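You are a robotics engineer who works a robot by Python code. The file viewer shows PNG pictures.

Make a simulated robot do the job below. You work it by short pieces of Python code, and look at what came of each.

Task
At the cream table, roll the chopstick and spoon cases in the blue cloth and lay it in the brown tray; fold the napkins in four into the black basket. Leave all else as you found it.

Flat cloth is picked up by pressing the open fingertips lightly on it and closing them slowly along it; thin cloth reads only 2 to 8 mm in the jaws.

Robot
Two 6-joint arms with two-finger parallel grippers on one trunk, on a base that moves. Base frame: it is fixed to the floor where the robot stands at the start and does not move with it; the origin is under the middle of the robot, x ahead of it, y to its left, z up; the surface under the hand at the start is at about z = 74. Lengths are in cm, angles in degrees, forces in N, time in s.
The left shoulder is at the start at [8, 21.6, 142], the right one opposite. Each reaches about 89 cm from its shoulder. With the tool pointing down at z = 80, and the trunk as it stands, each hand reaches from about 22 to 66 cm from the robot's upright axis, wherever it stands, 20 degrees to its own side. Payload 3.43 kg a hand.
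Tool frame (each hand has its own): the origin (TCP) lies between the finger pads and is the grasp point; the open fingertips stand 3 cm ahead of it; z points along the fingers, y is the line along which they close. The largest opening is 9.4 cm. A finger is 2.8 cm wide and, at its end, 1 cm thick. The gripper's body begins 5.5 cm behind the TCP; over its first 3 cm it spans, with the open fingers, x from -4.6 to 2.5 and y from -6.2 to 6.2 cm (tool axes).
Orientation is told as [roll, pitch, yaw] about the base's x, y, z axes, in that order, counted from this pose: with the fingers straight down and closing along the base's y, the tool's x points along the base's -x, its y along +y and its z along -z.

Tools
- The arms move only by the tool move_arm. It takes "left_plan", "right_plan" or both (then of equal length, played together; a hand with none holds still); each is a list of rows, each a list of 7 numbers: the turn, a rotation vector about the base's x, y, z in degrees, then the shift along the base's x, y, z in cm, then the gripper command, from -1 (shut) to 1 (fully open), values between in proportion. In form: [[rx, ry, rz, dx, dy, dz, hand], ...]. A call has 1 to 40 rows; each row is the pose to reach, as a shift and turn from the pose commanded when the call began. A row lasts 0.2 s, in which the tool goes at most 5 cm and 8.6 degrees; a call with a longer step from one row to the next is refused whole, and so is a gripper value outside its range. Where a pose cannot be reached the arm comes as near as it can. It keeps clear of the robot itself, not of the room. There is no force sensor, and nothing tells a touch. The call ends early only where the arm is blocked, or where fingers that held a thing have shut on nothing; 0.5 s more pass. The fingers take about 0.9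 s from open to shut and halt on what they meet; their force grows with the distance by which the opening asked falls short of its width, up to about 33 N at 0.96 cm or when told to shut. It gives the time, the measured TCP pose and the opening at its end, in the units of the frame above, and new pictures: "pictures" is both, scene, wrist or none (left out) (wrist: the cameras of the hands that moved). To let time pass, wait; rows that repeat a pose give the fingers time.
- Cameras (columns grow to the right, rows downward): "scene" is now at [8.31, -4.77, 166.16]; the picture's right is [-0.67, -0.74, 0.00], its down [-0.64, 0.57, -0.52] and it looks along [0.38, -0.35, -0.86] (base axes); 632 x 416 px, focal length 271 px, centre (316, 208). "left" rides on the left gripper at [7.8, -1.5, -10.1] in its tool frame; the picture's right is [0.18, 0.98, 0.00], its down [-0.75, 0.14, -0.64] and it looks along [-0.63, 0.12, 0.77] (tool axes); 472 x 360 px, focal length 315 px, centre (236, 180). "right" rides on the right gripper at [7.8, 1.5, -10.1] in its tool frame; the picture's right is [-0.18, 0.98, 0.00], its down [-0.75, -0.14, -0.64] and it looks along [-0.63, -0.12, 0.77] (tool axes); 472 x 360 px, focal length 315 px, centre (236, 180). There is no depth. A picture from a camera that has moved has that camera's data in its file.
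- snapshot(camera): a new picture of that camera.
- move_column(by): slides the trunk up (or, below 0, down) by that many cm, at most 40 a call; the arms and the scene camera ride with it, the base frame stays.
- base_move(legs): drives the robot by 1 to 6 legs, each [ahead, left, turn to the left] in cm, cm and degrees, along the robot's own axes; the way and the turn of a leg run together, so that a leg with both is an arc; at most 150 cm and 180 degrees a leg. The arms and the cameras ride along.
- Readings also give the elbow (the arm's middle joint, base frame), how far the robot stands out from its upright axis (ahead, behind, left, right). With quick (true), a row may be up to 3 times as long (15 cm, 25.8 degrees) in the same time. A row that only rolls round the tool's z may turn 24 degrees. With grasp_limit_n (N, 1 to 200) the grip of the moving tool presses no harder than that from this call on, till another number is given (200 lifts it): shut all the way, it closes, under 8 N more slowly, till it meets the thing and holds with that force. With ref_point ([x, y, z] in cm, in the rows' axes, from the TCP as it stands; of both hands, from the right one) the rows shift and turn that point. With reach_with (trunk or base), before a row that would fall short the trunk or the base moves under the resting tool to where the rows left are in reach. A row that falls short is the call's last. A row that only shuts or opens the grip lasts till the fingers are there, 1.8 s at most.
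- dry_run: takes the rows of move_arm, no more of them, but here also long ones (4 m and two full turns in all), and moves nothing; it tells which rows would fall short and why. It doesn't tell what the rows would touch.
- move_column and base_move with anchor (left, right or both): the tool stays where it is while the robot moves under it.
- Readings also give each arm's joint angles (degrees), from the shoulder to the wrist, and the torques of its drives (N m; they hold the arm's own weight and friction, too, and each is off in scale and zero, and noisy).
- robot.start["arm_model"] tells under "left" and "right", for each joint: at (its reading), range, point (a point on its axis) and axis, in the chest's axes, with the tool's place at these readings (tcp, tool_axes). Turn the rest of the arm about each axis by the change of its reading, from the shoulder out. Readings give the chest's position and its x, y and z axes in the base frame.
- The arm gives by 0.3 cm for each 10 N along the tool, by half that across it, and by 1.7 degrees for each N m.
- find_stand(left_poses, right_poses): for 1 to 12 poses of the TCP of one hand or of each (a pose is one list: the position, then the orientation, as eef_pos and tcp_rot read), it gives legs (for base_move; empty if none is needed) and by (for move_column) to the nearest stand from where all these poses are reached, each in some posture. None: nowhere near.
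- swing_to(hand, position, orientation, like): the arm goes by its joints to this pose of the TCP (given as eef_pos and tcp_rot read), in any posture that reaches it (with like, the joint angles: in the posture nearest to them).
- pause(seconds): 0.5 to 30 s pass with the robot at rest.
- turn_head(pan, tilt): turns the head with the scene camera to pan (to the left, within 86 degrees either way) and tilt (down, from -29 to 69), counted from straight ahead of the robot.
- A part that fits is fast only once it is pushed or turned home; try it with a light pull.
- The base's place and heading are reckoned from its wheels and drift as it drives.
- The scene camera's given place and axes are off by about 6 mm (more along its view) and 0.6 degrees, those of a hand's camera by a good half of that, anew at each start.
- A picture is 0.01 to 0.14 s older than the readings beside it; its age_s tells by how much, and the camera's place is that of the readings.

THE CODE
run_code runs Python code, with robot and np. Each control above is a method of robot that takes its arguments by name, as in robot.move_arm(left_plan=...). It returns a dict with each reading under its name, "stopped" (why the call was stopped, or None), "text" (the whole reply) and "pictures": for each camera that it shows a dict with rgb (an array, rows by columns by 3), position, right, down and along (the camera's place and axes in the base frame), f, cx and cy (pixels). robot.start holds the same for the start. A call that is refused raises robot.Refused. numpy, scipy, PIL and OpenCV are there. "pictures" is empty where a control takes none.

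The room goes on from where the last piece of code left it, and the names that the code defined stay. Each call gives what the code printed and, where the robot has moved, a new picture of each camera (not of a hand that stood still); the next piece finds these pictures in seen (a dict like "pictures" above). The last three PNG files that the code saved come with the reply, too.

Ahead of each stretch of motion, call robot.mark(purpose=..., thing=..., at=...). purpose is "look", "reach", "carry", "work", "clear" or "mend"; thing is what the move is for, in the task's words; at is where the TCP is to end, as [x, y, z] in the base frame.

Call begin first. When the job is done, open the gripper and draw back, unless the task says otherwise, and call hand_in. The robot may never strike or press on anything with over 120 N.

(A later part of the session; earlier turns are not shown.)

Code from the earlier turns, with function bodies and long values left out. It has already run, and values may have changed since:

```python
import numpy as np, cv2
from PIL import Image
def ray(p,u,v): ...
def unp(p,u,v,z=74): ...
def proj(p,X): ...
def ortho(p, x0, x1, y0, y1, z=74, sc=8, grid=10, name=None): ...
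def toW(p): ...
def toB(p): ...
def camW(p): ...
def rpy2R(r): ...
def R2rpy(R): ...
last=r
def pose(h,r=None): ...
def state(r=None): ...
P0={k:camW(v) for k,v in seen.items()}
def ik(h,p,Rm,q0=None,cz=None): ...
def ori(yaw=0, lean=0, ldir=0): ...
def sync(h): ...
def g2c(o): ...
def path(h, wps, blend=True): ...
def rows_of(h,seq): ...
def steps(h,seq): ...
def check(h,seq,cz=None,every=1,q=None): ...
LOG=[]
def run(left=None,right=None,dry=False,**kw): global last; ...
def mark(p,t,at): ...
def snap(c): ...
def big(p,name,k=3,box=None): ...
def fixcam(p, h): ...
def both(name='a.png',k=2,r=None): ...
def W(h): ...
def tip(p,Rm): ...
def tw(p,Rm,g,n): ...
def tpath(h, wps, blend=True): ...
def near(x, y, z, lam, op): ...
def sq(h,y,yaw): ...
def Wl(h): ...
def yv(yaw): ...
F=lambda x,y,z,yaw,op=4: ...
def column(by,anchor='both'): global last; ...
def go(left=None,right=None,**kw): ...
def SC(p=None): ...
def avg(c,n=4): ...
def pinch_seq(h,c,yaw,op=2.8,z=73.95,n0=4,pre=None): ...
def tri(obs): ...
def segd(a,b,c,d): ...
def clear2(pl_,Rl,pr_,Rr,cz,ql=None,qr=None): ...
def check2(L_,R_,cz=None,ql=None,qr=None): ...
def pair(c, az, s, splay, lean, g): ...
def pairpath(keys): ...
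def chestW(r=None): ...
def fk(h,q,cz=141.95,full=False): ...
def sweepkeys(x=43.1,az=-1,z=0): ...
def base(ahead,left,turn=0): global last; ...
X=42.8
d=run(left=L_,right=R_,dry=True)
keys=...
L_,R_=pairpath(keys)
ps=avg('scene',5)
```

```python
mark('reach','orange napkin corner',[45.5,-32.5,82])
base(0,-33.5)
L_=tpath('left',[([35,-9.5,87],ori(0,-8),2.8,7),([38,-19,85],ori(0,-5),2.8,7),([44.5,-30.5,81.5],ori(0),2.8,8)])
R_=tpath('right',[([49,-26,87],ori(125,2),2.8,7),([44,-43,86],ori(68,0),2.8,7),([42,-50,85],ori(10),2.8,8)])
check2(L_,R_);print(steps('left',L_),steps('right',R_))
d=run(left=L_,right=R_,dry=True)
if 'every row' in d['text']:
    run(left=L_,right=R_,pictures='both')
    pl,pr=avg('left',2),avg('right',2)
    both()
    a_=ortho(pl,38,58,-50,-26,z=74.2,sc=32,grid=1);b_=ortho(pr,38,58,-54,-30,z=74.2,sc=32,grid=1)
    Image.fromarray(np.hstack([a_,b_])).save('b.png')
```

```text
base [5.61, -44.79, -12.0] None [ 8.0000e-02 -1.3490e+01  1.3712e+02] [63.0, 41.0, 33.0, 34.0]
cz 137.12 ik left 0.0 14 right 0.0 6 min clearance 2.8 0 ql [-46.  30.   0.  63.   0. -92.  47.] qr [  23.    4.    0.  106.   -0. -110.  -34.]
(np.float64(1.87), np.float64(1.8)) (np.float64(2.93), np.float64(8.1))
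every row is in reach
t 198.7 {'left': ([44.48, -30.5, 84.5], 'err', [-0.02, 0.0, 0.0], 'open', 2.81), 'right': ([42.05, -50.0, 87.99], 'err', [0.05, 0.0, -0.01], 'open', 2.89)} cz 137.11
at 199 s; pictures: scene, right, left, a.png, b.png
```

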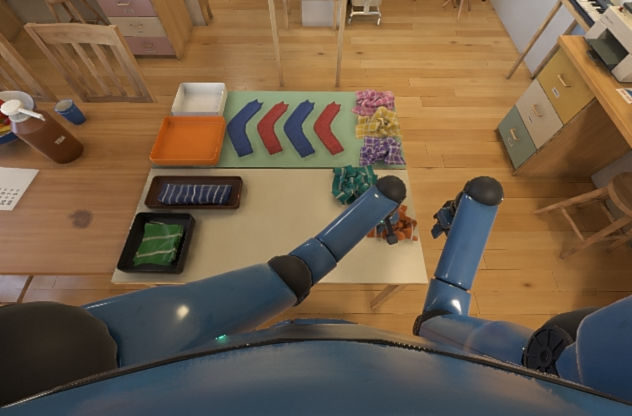

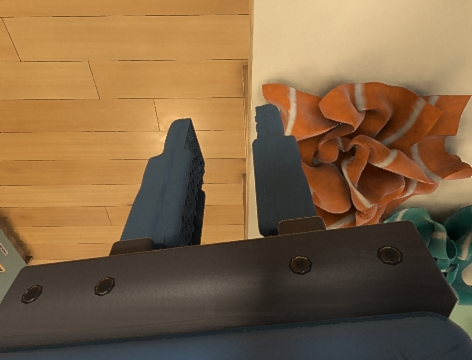

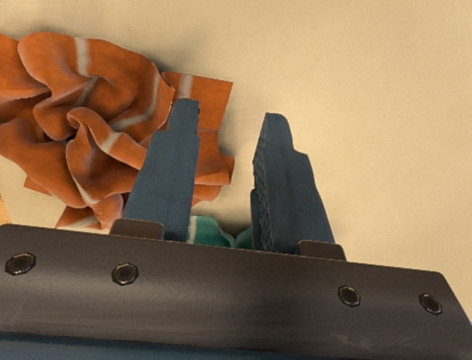

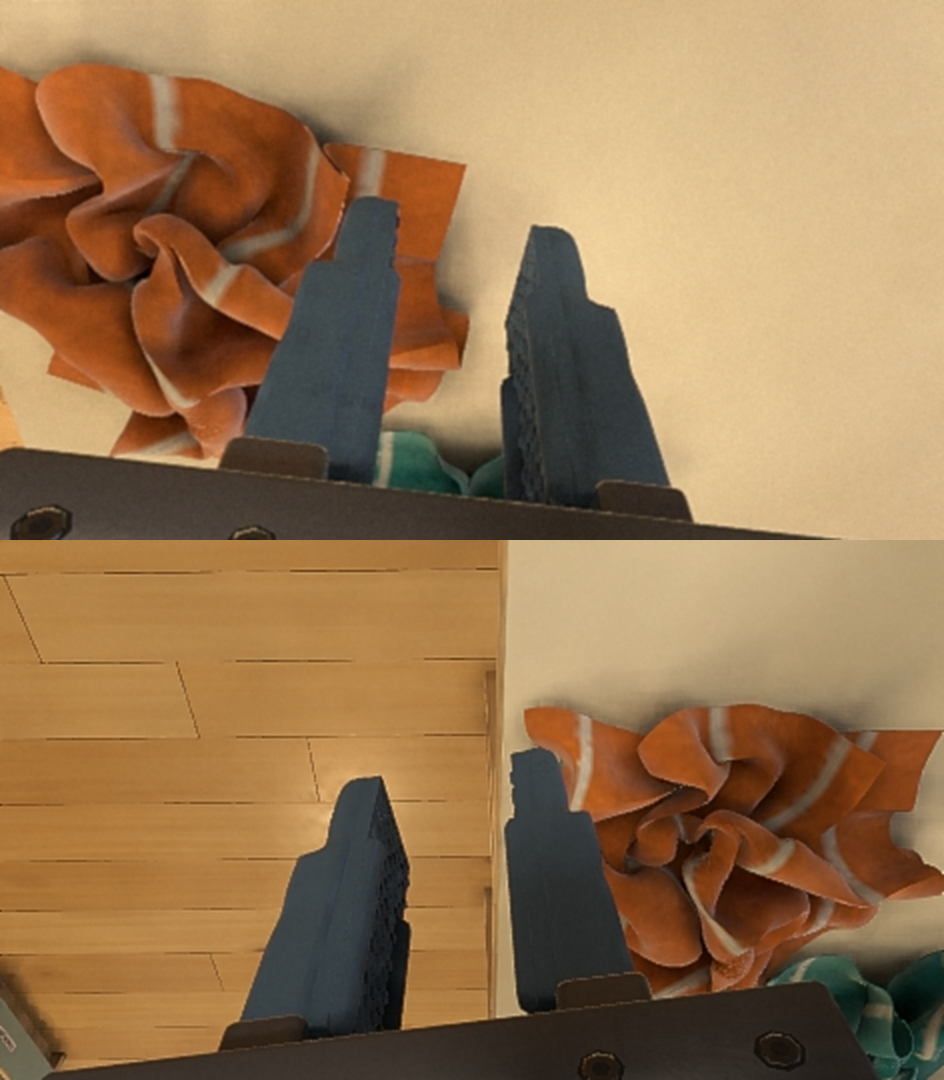

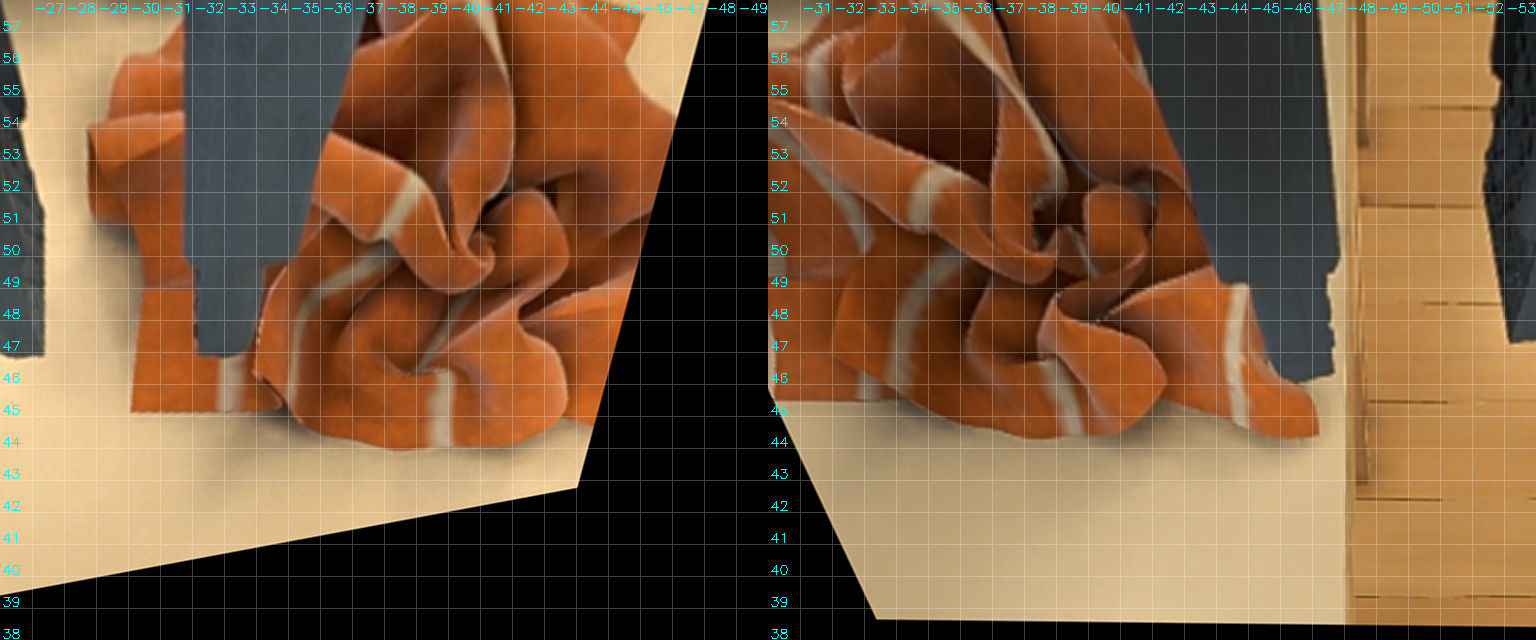

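```python
mark('work','orange napkin: pinch corner',[45.6,-32,77])
L_=tpath('left',[([45.6,-31.2,77],ori(0),2.6,3),([45.6,-31.4,75.0],None,2.6,2),([45.6,-32.05,74.5],None,2.6,2),([45.6,-32.05,73.95],None,2.6,2)])
p=L_[-1][0]
L_+=[(p-[0,0,.003*k],ori(0),2.6*(1-k/7)) for k in range(1,8)]
go(left=L_,pictures='wrist')
a=last['pictures']['left']['rgb']
mark('work','orange napkin: draw the edge out',[42,-14,81])
L_=tpath('left',[([45.3,-30.5,76.5],None,0,2),([42,-14,78],None,0,8)])
R_=tpath('right',[([42,-44,83],ori(0),2.8,10)])
go(left=L_,right=R_,pictures='both')
pl,pr=avg('left',2),avg('right',2)
both()
ortho(pr,36,60,-50,-24,z=74.2,sc=34,grid=1,name='b.png');
ortho(avg('scene',2),30,70,-52,-4,z=74.2,sc=20,grid=2,name='c.png');
```

```text
left rows 16 max step (np.float64(1.81), np.float64(0.0)) unreachable [] q end [-47.  41.   0.  29.   0. -70.  47.]
t 204.2 {'left': ([45.63, -32.12, 77.11], 'err', [0.03, -0.07, 0.18], 'open', 0.0)} cz 137.12
left rows 10 max step (np.float64(3.02), np.float64(0.0)) unreachable [] q end [-33.   8.   0.  89.  -0. -96.  33.]
right rows 10 max step (np.float64(0.63), np.float64(1.0)) unreachable [] q end [  14.    0.    0.  107.    0. -107.  -15.]
t 206.8 {'left': ([41.98, -13.97, 80.98], 'err', [-0.02, 0.03, -0.02], 'open', 0.0), 'right': ([42.06, -43.96, 85.96], 'err', [0.06, 0.04, -0.04], 'open', 2.89)} cz 137.12
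at 207 s; pictures: scene, right, left, a.png, b.png, c.png
```

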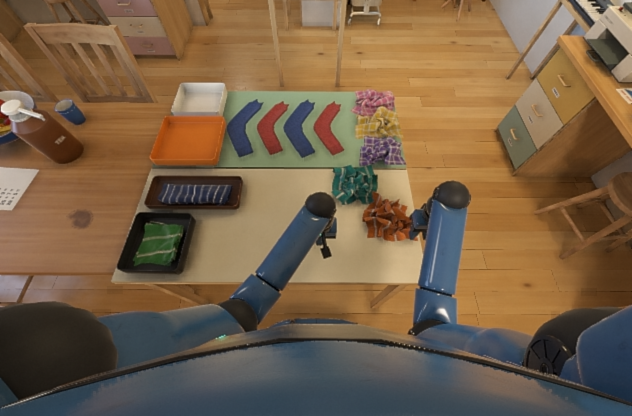

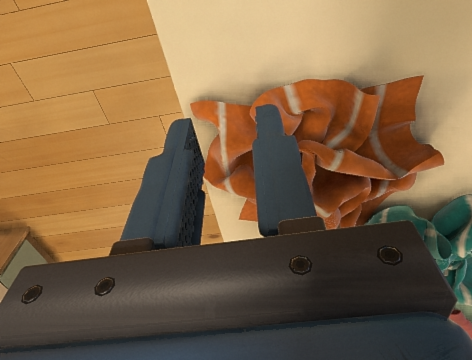

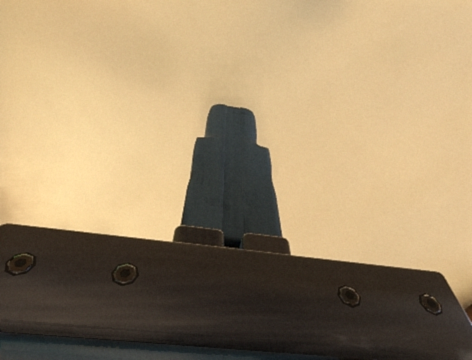

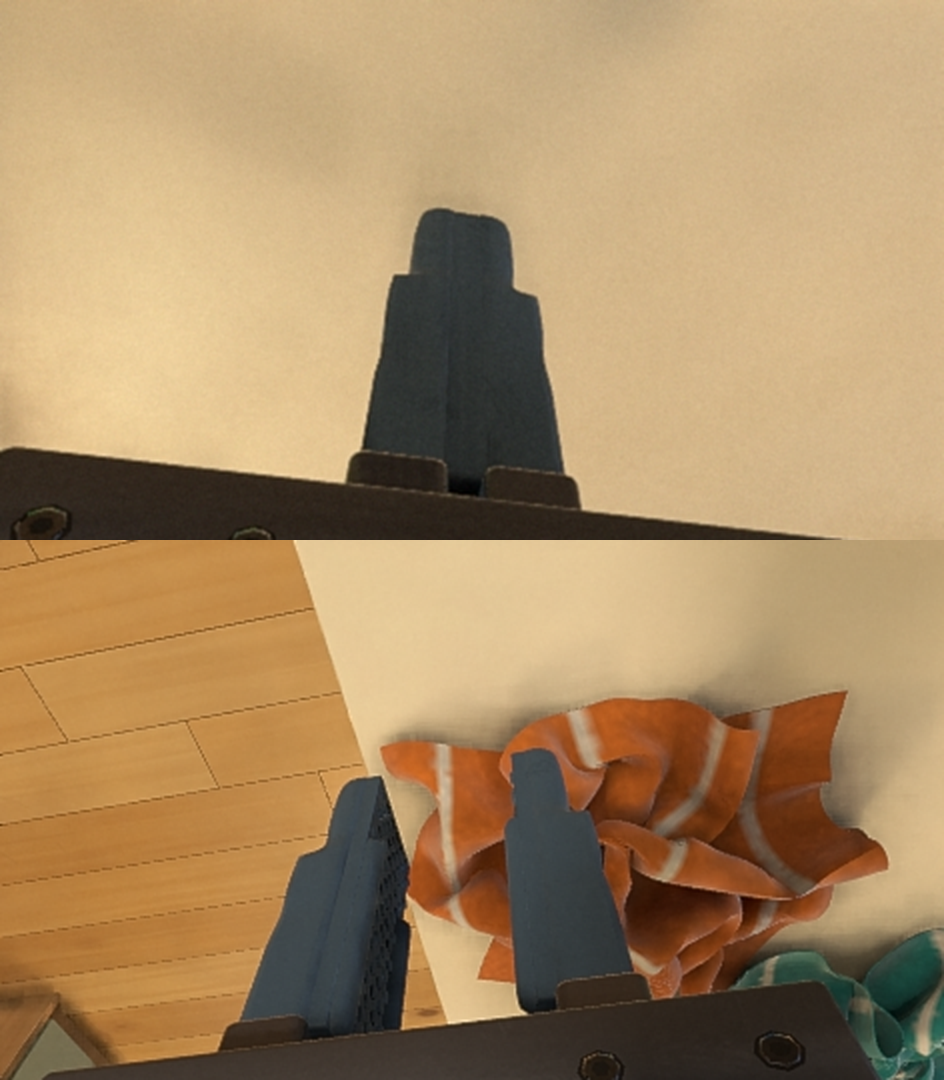

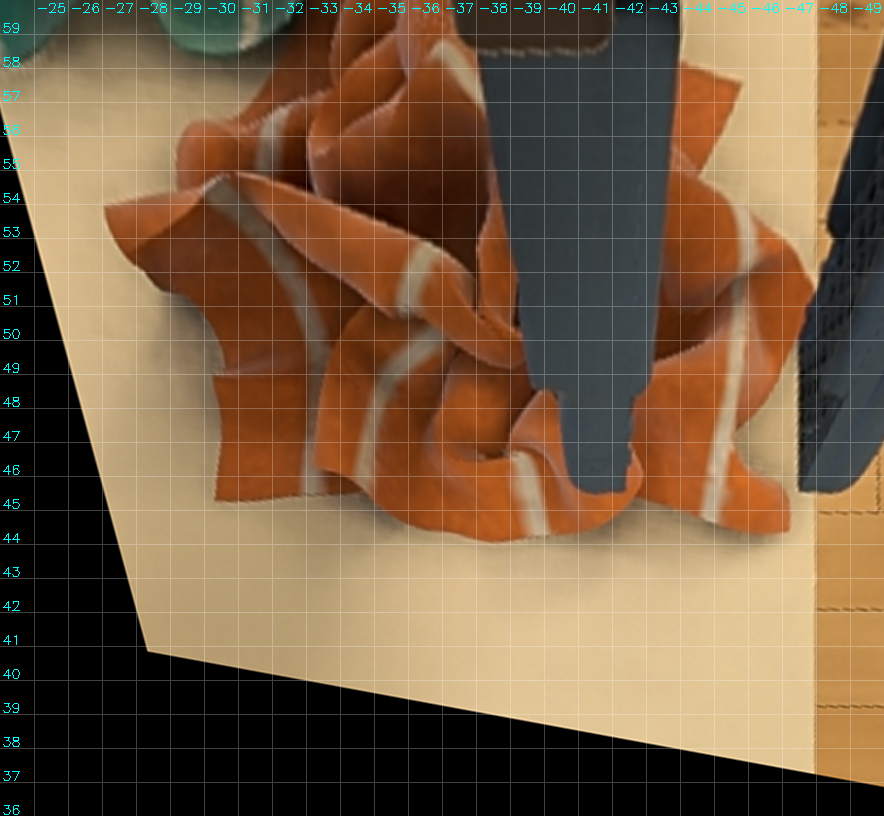

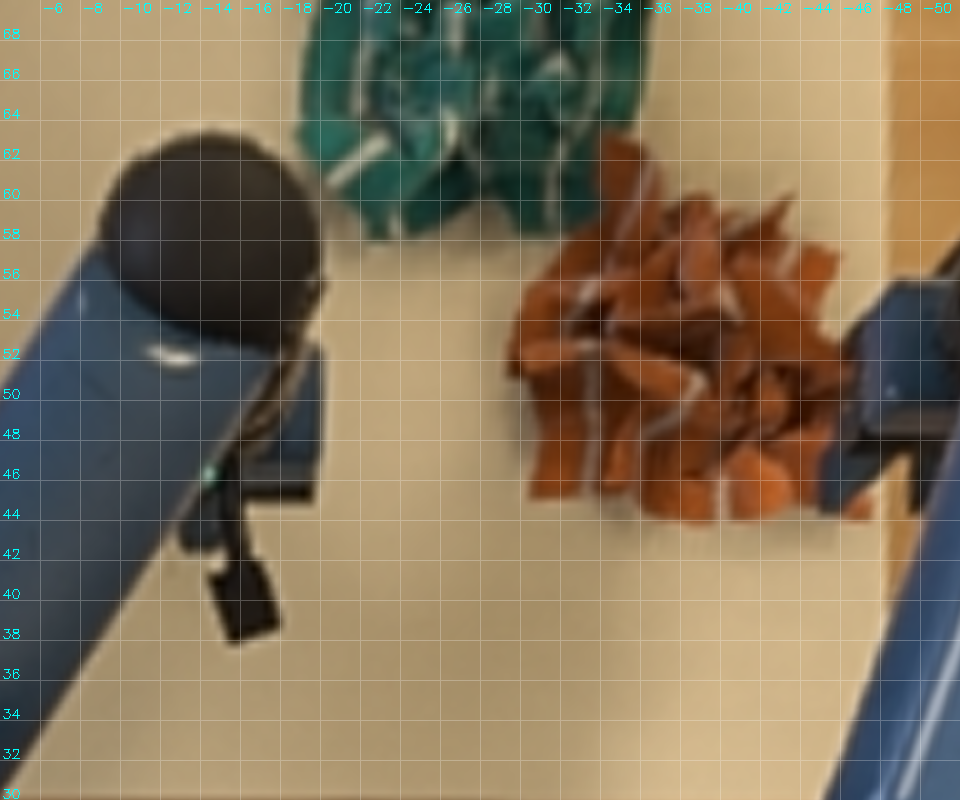

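```python
state()
Image.fromarray(a[:270]).resize((1416,810),Image.LANCZOS).save('a.png')
print(LOG[-2])
big(avg('right',3),'b.png',8,(330,55,460,190))
```

```text
left [ 41.98 -13.97  80.98] [ 0.2 -0.1  0. ] open 0.0 q [-33.0, 7.5, 0.0, 88.8, -0.2, -96.3, 33.2]
right [ 42.06 -43.96  85.96] [0.  0.1 0.2] open 2.89 q [14.5, 0.1, 0.0, 106.7, -0.1, -106.9, -14.8]
chest [ 1.1000e-01 -1.3460e+01  1.3712e+02] t 206.8 stopped None
time_s: 204.2
left_eef_pos: [46.5, -72.72, 77.11]
left_tcp_rot: [0.1, -0.3, -11.8]
left_opening: 0.0
left_joint angles: [-46.9, 40.8, 0.0, 28.9, -0.3, -69.6, 47.2]
left_joint torques: [0.84, 15.28, -0.05, 4.75, 0.25, -0.13, 0.17]
left_elbow: [31.7, -48.3, 112.1]
right_eef_pos: [39.29, -89.42, 88.02]
right_tcp_rot: [0.2, -0.1, -1.6]
right_opening: 2.89
right_joint angles: [23.6, 3.7, 0.0, 106.2, 0.2, -109.9, -34.0]
right_joint torques: [0.05, 8.53, 0.48, 9.23, 0.1, -0.05, -0.09]
right_elbow: [14.0, -71.4, 101.2]
left joints allow a turn about the tool's z of: [220.0, -120.0]
trunk travel left (down, up): [-70.3, 13.7]
robot x, y, heading: [5.62, -44.77, -12.0]
stands out: [51.0, 41.0, 33.0, 42.0]
chest position: [5.69, -45.08, 137.12]
chest axes: [[0.9782, -0.2077, 0.0002], [0.2077, 0.9782, 0.0], [-0.0002, 0.0, 1.0]]
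head pan, tilt: [0.1, 62.1]
at 207 s; pictures: a.png, b.png
```

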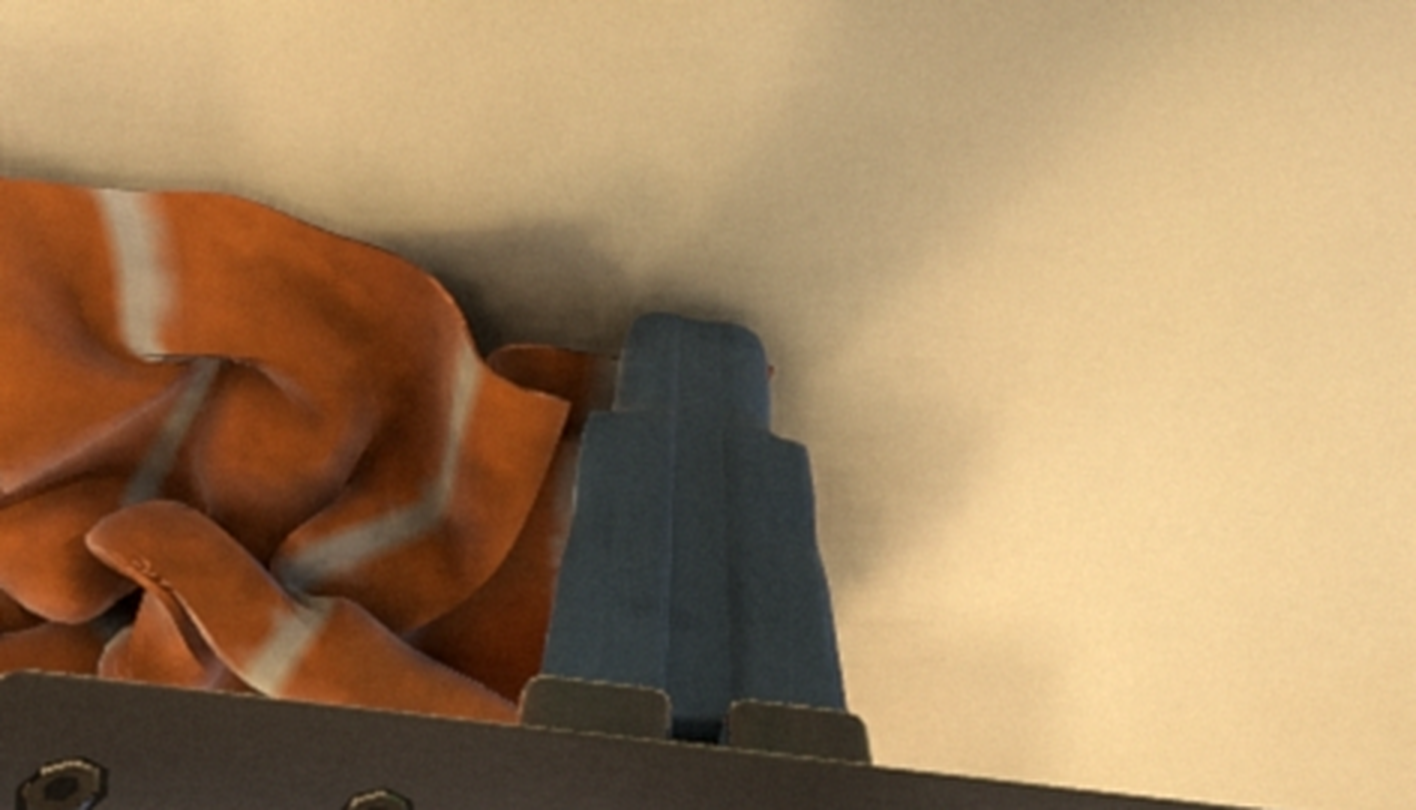

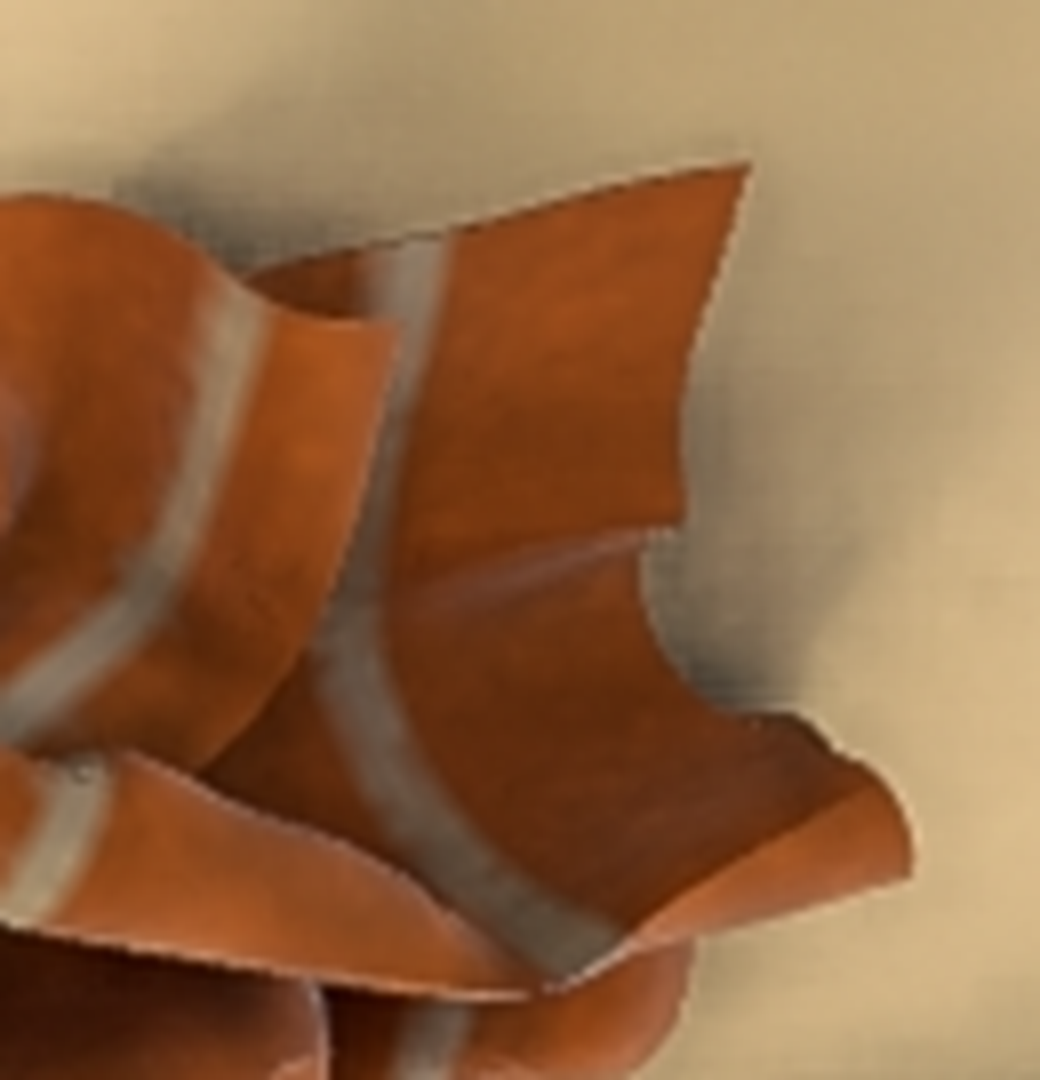

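```python
sync('left');sync('right')
mark('mend','orange napkin corner',[45.8,-32.7,77])
L_=tpath('left',[([45,-28,79.5],ori(0),3.1,5),([45.8,-31.0,76.8],None,3.1,3),([45.8,-31.2,74.8],None,3.1,2),([45.8,-32.75,74.5],None,3.1,3),([45.8,-32.75,73.88],None,3.1,2)])
p=L_[-1][0]
L_+=[(p-[0,0,.003*k],ori(0),3.1*(1-k/8)) for k in range(1,9)]
R_=tpath('right',[([42,-47.5,83],None,None,4)])
check2(L_,R_+[R_[-1]]*(len(L_)-len(R_)))
go(left=L_,right=R_,pictures='wrist')
print(last['left_joint torques'])
both()
```

```text
cz 137.12 ik left 0.0 12 right 0.0 1 min clearance 4.1 12 ql [-47.  45.   0.  19.   0. -65.  47.] qr [  20.    2.    0.  105.   -0. -107.  -20.]
left rows 23 max step (np.float64(3.9), np.float64(0.0)) unreachable [] q end [-47.  45.   0.  19.   0. -65.  47.]
right rows 4 max step (np.float64(0.89), np.float64(0.0)) unreachable [] q end [  20.    2.    0.  105.   -0. -107.  -20.]
t 237.0 {'left': ([45.9, -32.85, 77.12], 'err', [0.1, -0.1, 0.26], 'open', 0.19), 'right': ([41.95, -47.48, 86.04], 'err', [-0.06, 0.02, 0.04], 'open', 2.89)} cz 137.12
[1.34, 16.16, 0.06, 4.39, -0.03, -0.26, 0.17]
at 237 s; pictures: scene, right, left, a.png
```

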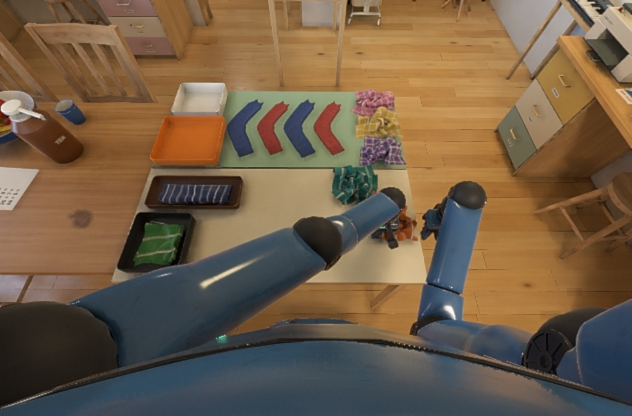

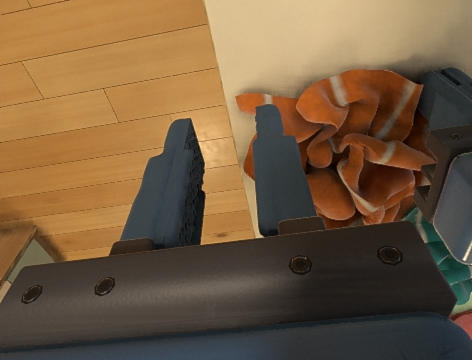

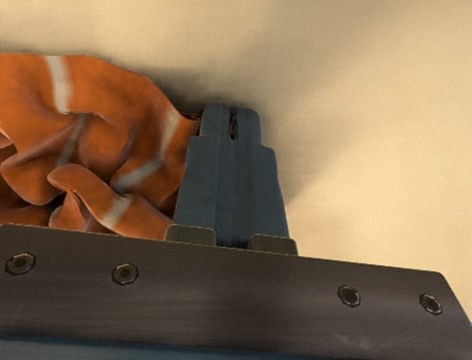

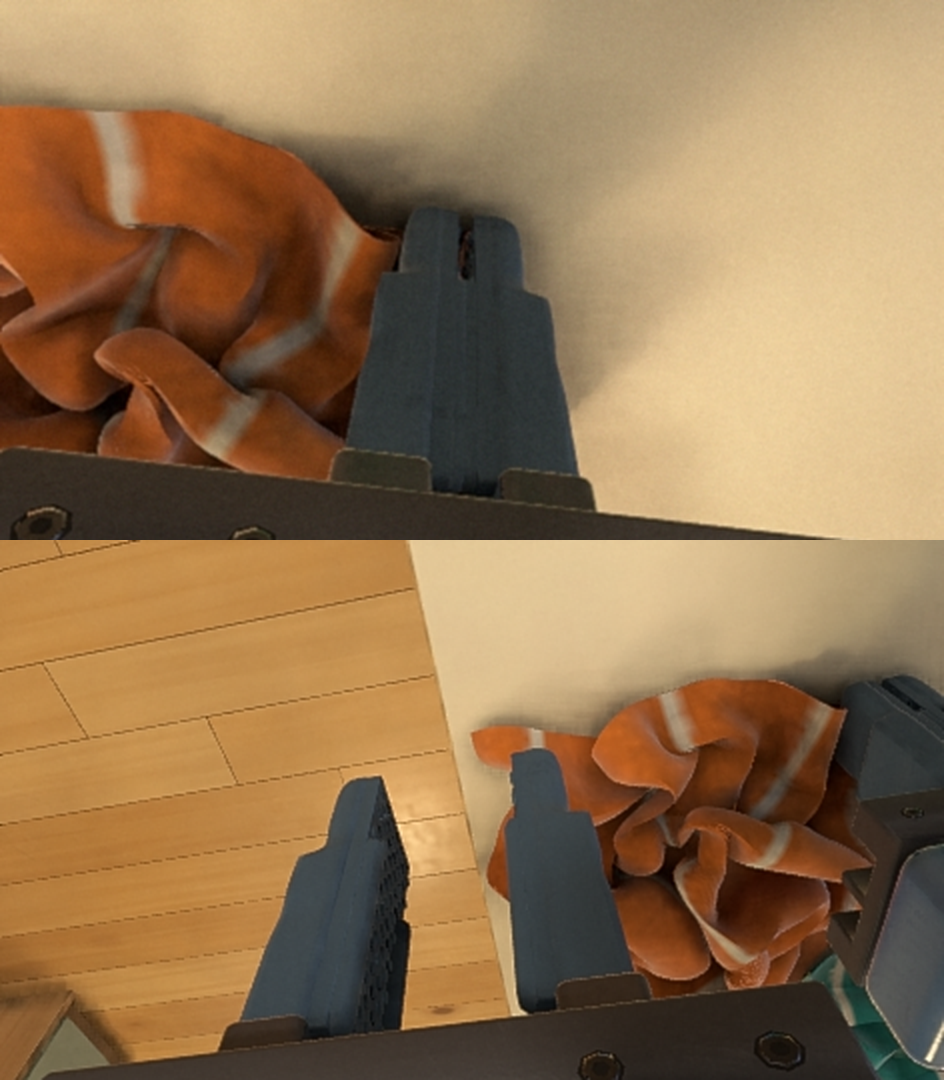

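```python
mark('work','orange napkin: draw the edge out',[42,-14,81])
L_=tpath('left',[([45.4,-31.2,76.5],None,0,2),([42,-14,78],None,0,8)])
R_=tpath('right',[([42,-47.3,83],None,None,3),([41.5,-42.5,82.5],ori(0),3.1,7)])
go(left=L_,right=R_,pictures='both')
pl,pr=avg('left',2),avg('right',2)
both()
ortho(pr,36,60,-50,-24,z=74.2,sc=34,grid=1,name='b.png');
ortho(avg('scene',2),30,70,-52,-4,z=74.2,sc=20,grid=2,name='c.png');
```

```text
left rows 10 max step (np.float64(3.17), np.float64(0.0)) unreachable [] q end [-33.   8.   0.  89.  -0. -96.  33.]
right rows 10 max step (np.float64(1.09), np.float64(0.0)) unreachable [] q end [  12.   -1.    0.  107.    0. -106.  -13.]
t 239.8 {'left': ([42.05, -14.02, 81.0], 'err', [0.05, -0.02, 0.0], 'open', 0.19), 'right': ([41.47, -42.51, 85.51], 'err', [-0.03, -0.01, 0.01], 'open', 3.19)} cz 137.11
at 240 s; pictures: scene, right, left, a.png, b.png, c.png
```

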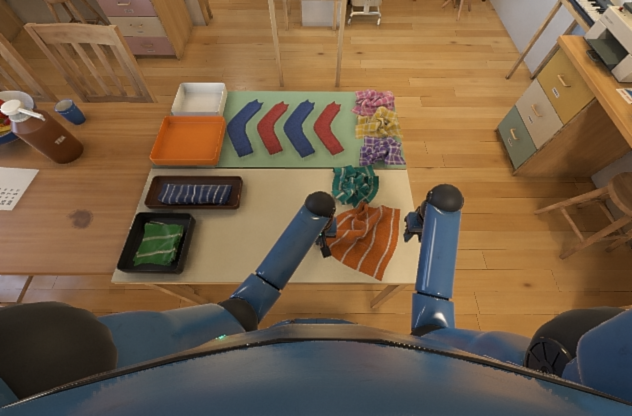

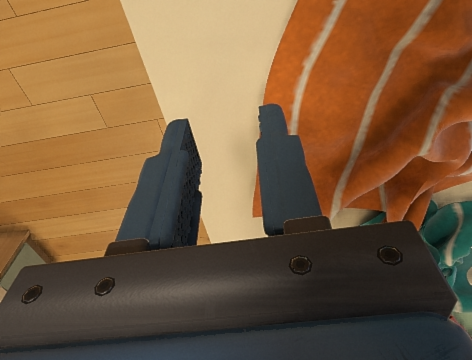

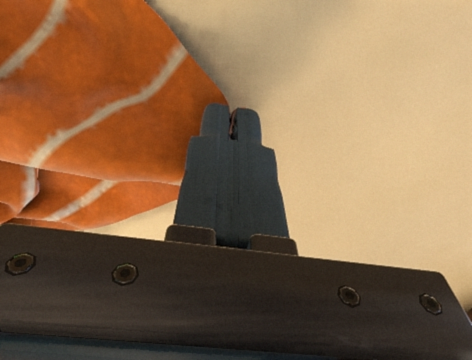

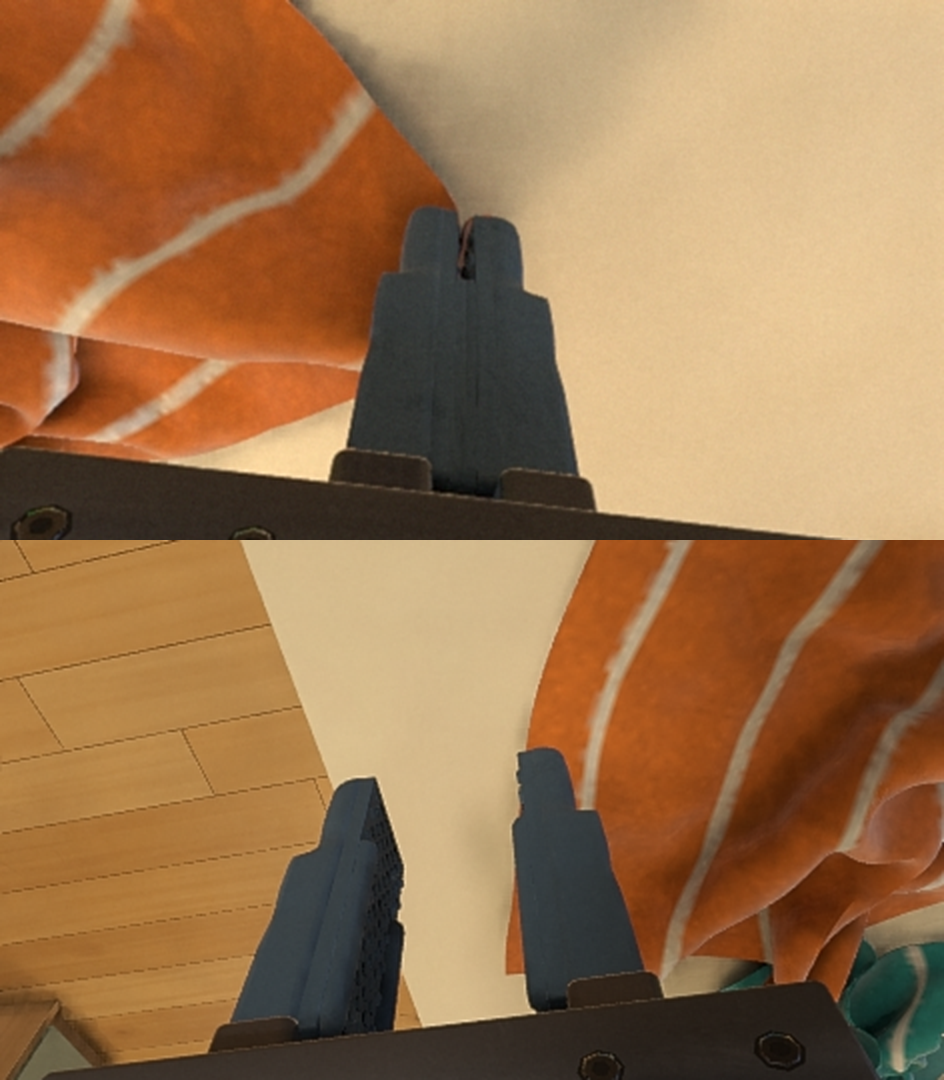

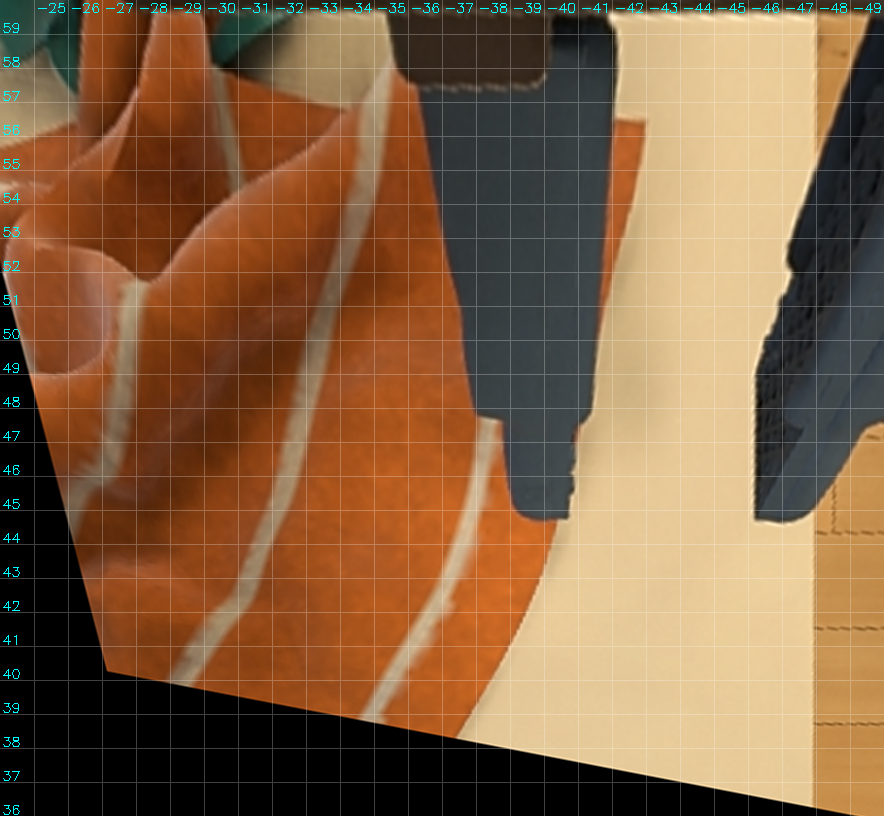

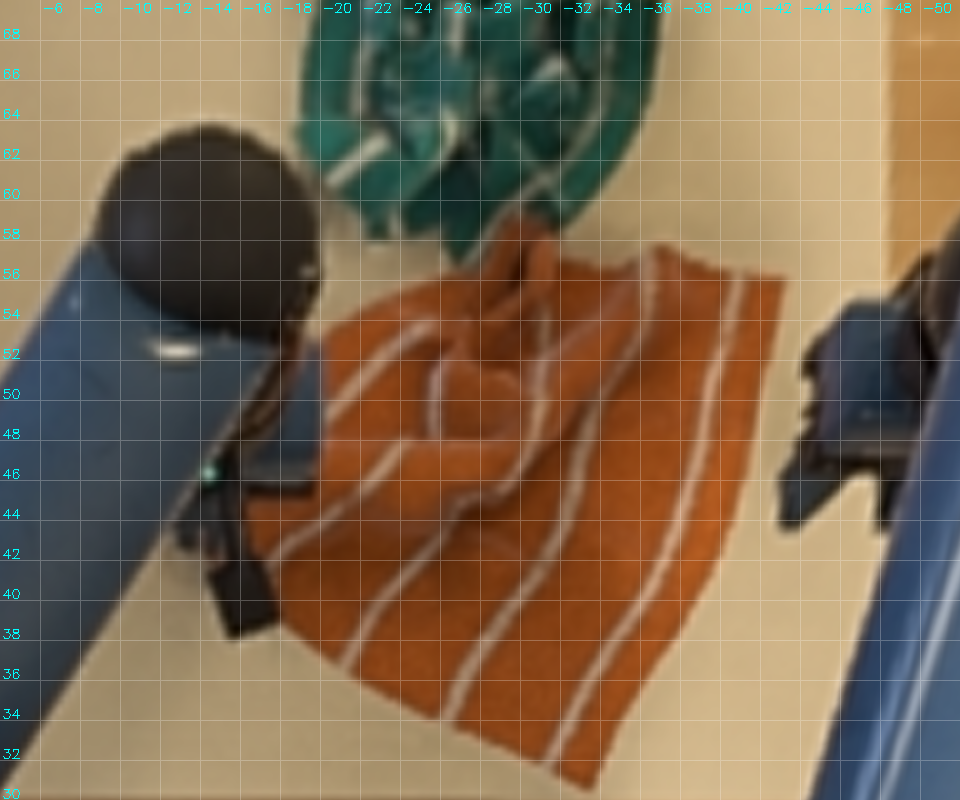

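```python
mark('reach','orange napkin second corner',[32,-31.6,81])
R_=tpath('right',[([34,-34,80],ori(-19),3.1,5),([31.8,-31.5,78],ori(-25),3.1,4)])
go(right=R_,pictures='wrist')
pr=avg('right',2)
big(pr,'a.png',2)
ortho(pr,26,42,-40,-22,z=74.2,sc=45,grid=1,name='b.png');
```

```text
right rows 9 max step (np.float64(2.99), np.float64(3.8)) unreachable [] q end [ -9. -18.   0. 115.   0. -97.  34.]
t 242.0 {'right': ([31.69, -31.48, 81.01], 'err', [-0.11, 0.02, 0.01], 'open', 3.19)} cz 137.12
at 242 s; pictures: scene, right, a.png, b.png
```

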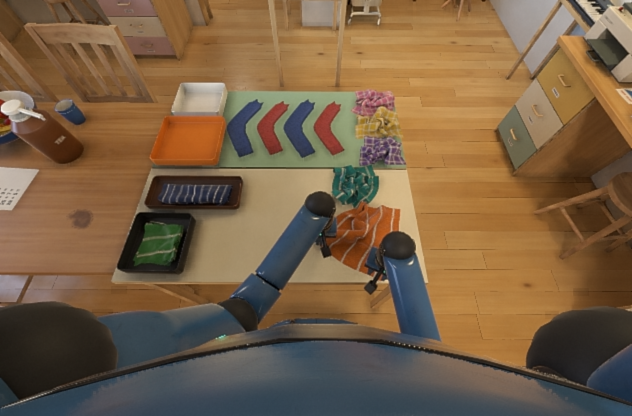

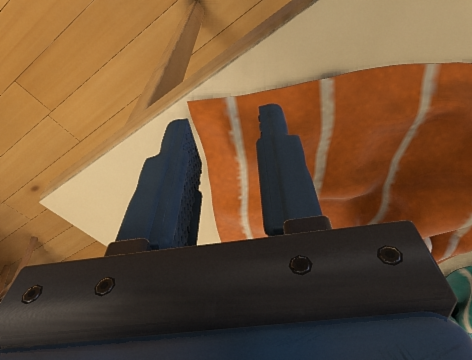

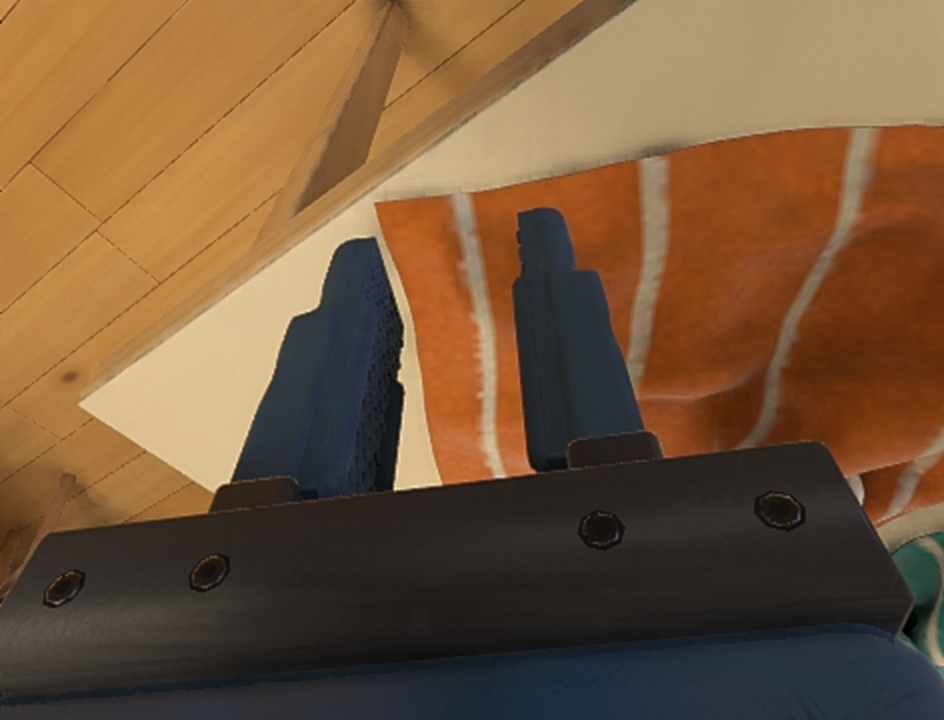

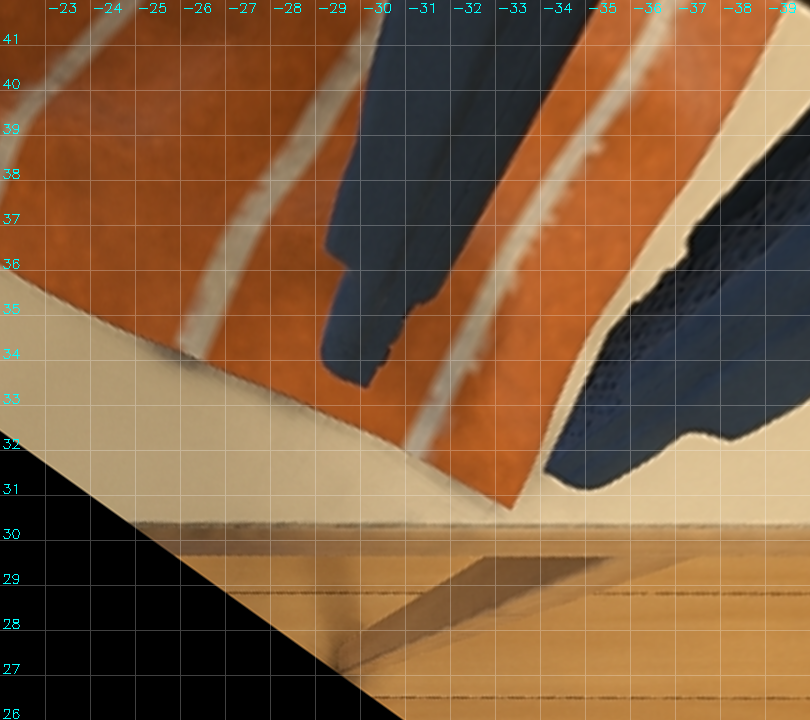

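```python
def pinch_seq(h,c,yaw,op=3.1,z=73.9,n0=3,pre=None,nc=6):
    Rm=ori(yaw) if np.isscalar(yaw) else yaw
    sq=tpath(h,(pre or [])+[([c[0],c[1],z+1.2],Rm,op,n0),([c[0],c[1],z],None,op,2)])
    p=sq[-1][0]
    return sq+[(p-[0,0,.003*k],Rm,op*(1-k/nc)) for k in range(1,nc+1)]
mark('work','orange napkin: pinch second corner',[32.15,-31.3,77])
go(right=pinch_seq('right',(32.2,-31.3),-28),pictures='wrist')
both()
```

```text
right rows 11 max step (np.float64(1.14), np.float64(1.0)) unreachable [] q end [ -9. -17.   0. 107.   0. -89.  37.]
t 250.2 {'right': ([32.19, -31.25, 77.14], 'err', [-0.01, 0.05, 0.26], 'open', 0.15)} cz 137.12
at 250 s; pictures: scene, right, a.png
```

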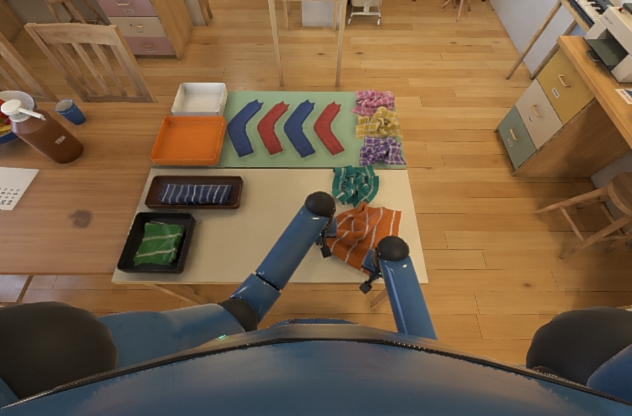

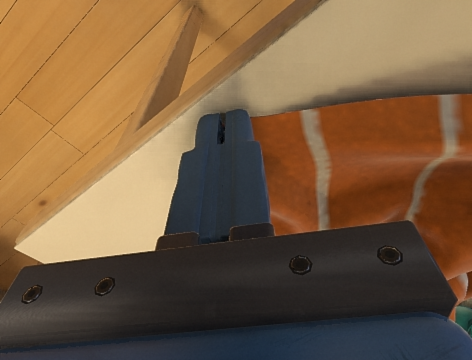

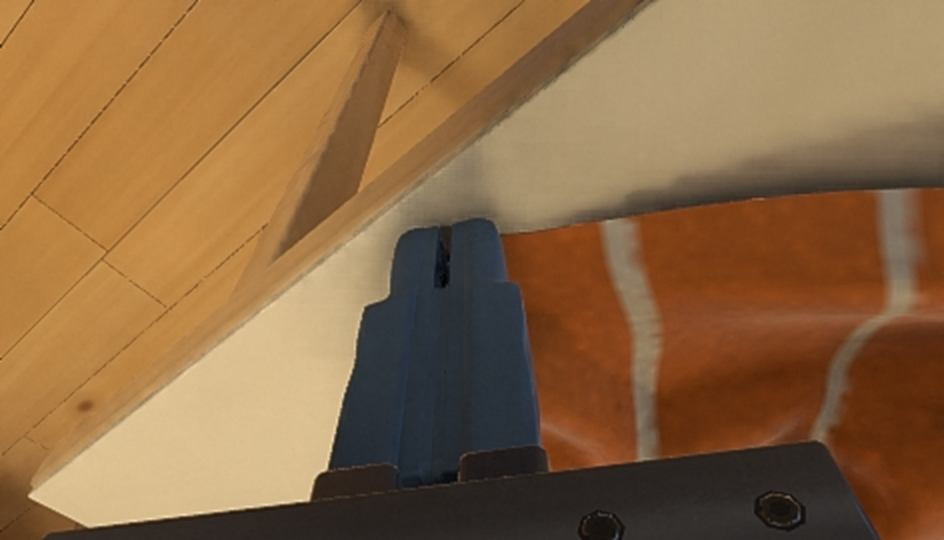

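```python
state()
mark('work','orange napkin: lift and spread',[38.5,2,107])
column(5.8,anchor=None)
L_=tpath('left',[([40.5,-5,92],ori(-2,-14),0,6),([40.5,2.2,104.5],ori(-3,-30),0,7)])
R_=tpath('right',[([35.5,-24.2,90.5],ori(-14,-14),0,6),([39.5,-17.8,104.5],ori(-3,-30),0,7)])
print([float(round(np.linalg.norm((a[0]+3*a[1][:,2])-(b[0]+3*b[1][:,2])),1)) for a,b in zip(L_,R_)])
go(left=L_,right=R_,pictures='both')
both()
big(avg('scene',2),'b.png',6,(200,150,430,320))
```

```text
left [ 41.98 -13.96  81.02] [-0.2  0.3 -0. ] open 0.19 q [-32.8, 7.7, 0.0, 88.6, 0.3, -96.5, 33.0]
right [ 32.19 -31.25  77.14] [  0.1  -0.1 -28.2] open 0.15 q [-8.9, -17.4, 0.0, 107.2, 0.0, -89.7, 36.9]
chest [ 4.0000e-02 -1.3380e+01  1.3712e+02] t 250.2 stopped None
column [5.75, -45.1, 142.93] None [array([-0.  ,  0.02,  5.79]), array([-0.02,  0.05,  5.79])]
[20.1, 20.0, 19.9, 19.9, 19.9, 19.9, 19.9, 20.0, 20.0, 20.0, 20.0, 20.0, 20.0]
left rows 13 max step (np.float64(2.13), np.float64(2.4)) unreachable [] q end [ -16.  -14.    0.  145.   -8. -102.    9.]
right rows 13 max step (np.float64(2.23), np.float64(3.3)) unreachable [] q end [ -41.   -6.    0.  137.  -20. -107.   34.]
t 254.6 {'left': ([38.96, 2.2, 107.1], 'err', [-0.04, 0.0, 0.0], 'open', 0.19), 'right': ([37.94, -17.83, 107.14], 'err', [-0.06, -0.03, 0.04], 'open', 0.15)} cz 142.92
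at 255 s; pictures: scene, right, left, a.png, b.png
```

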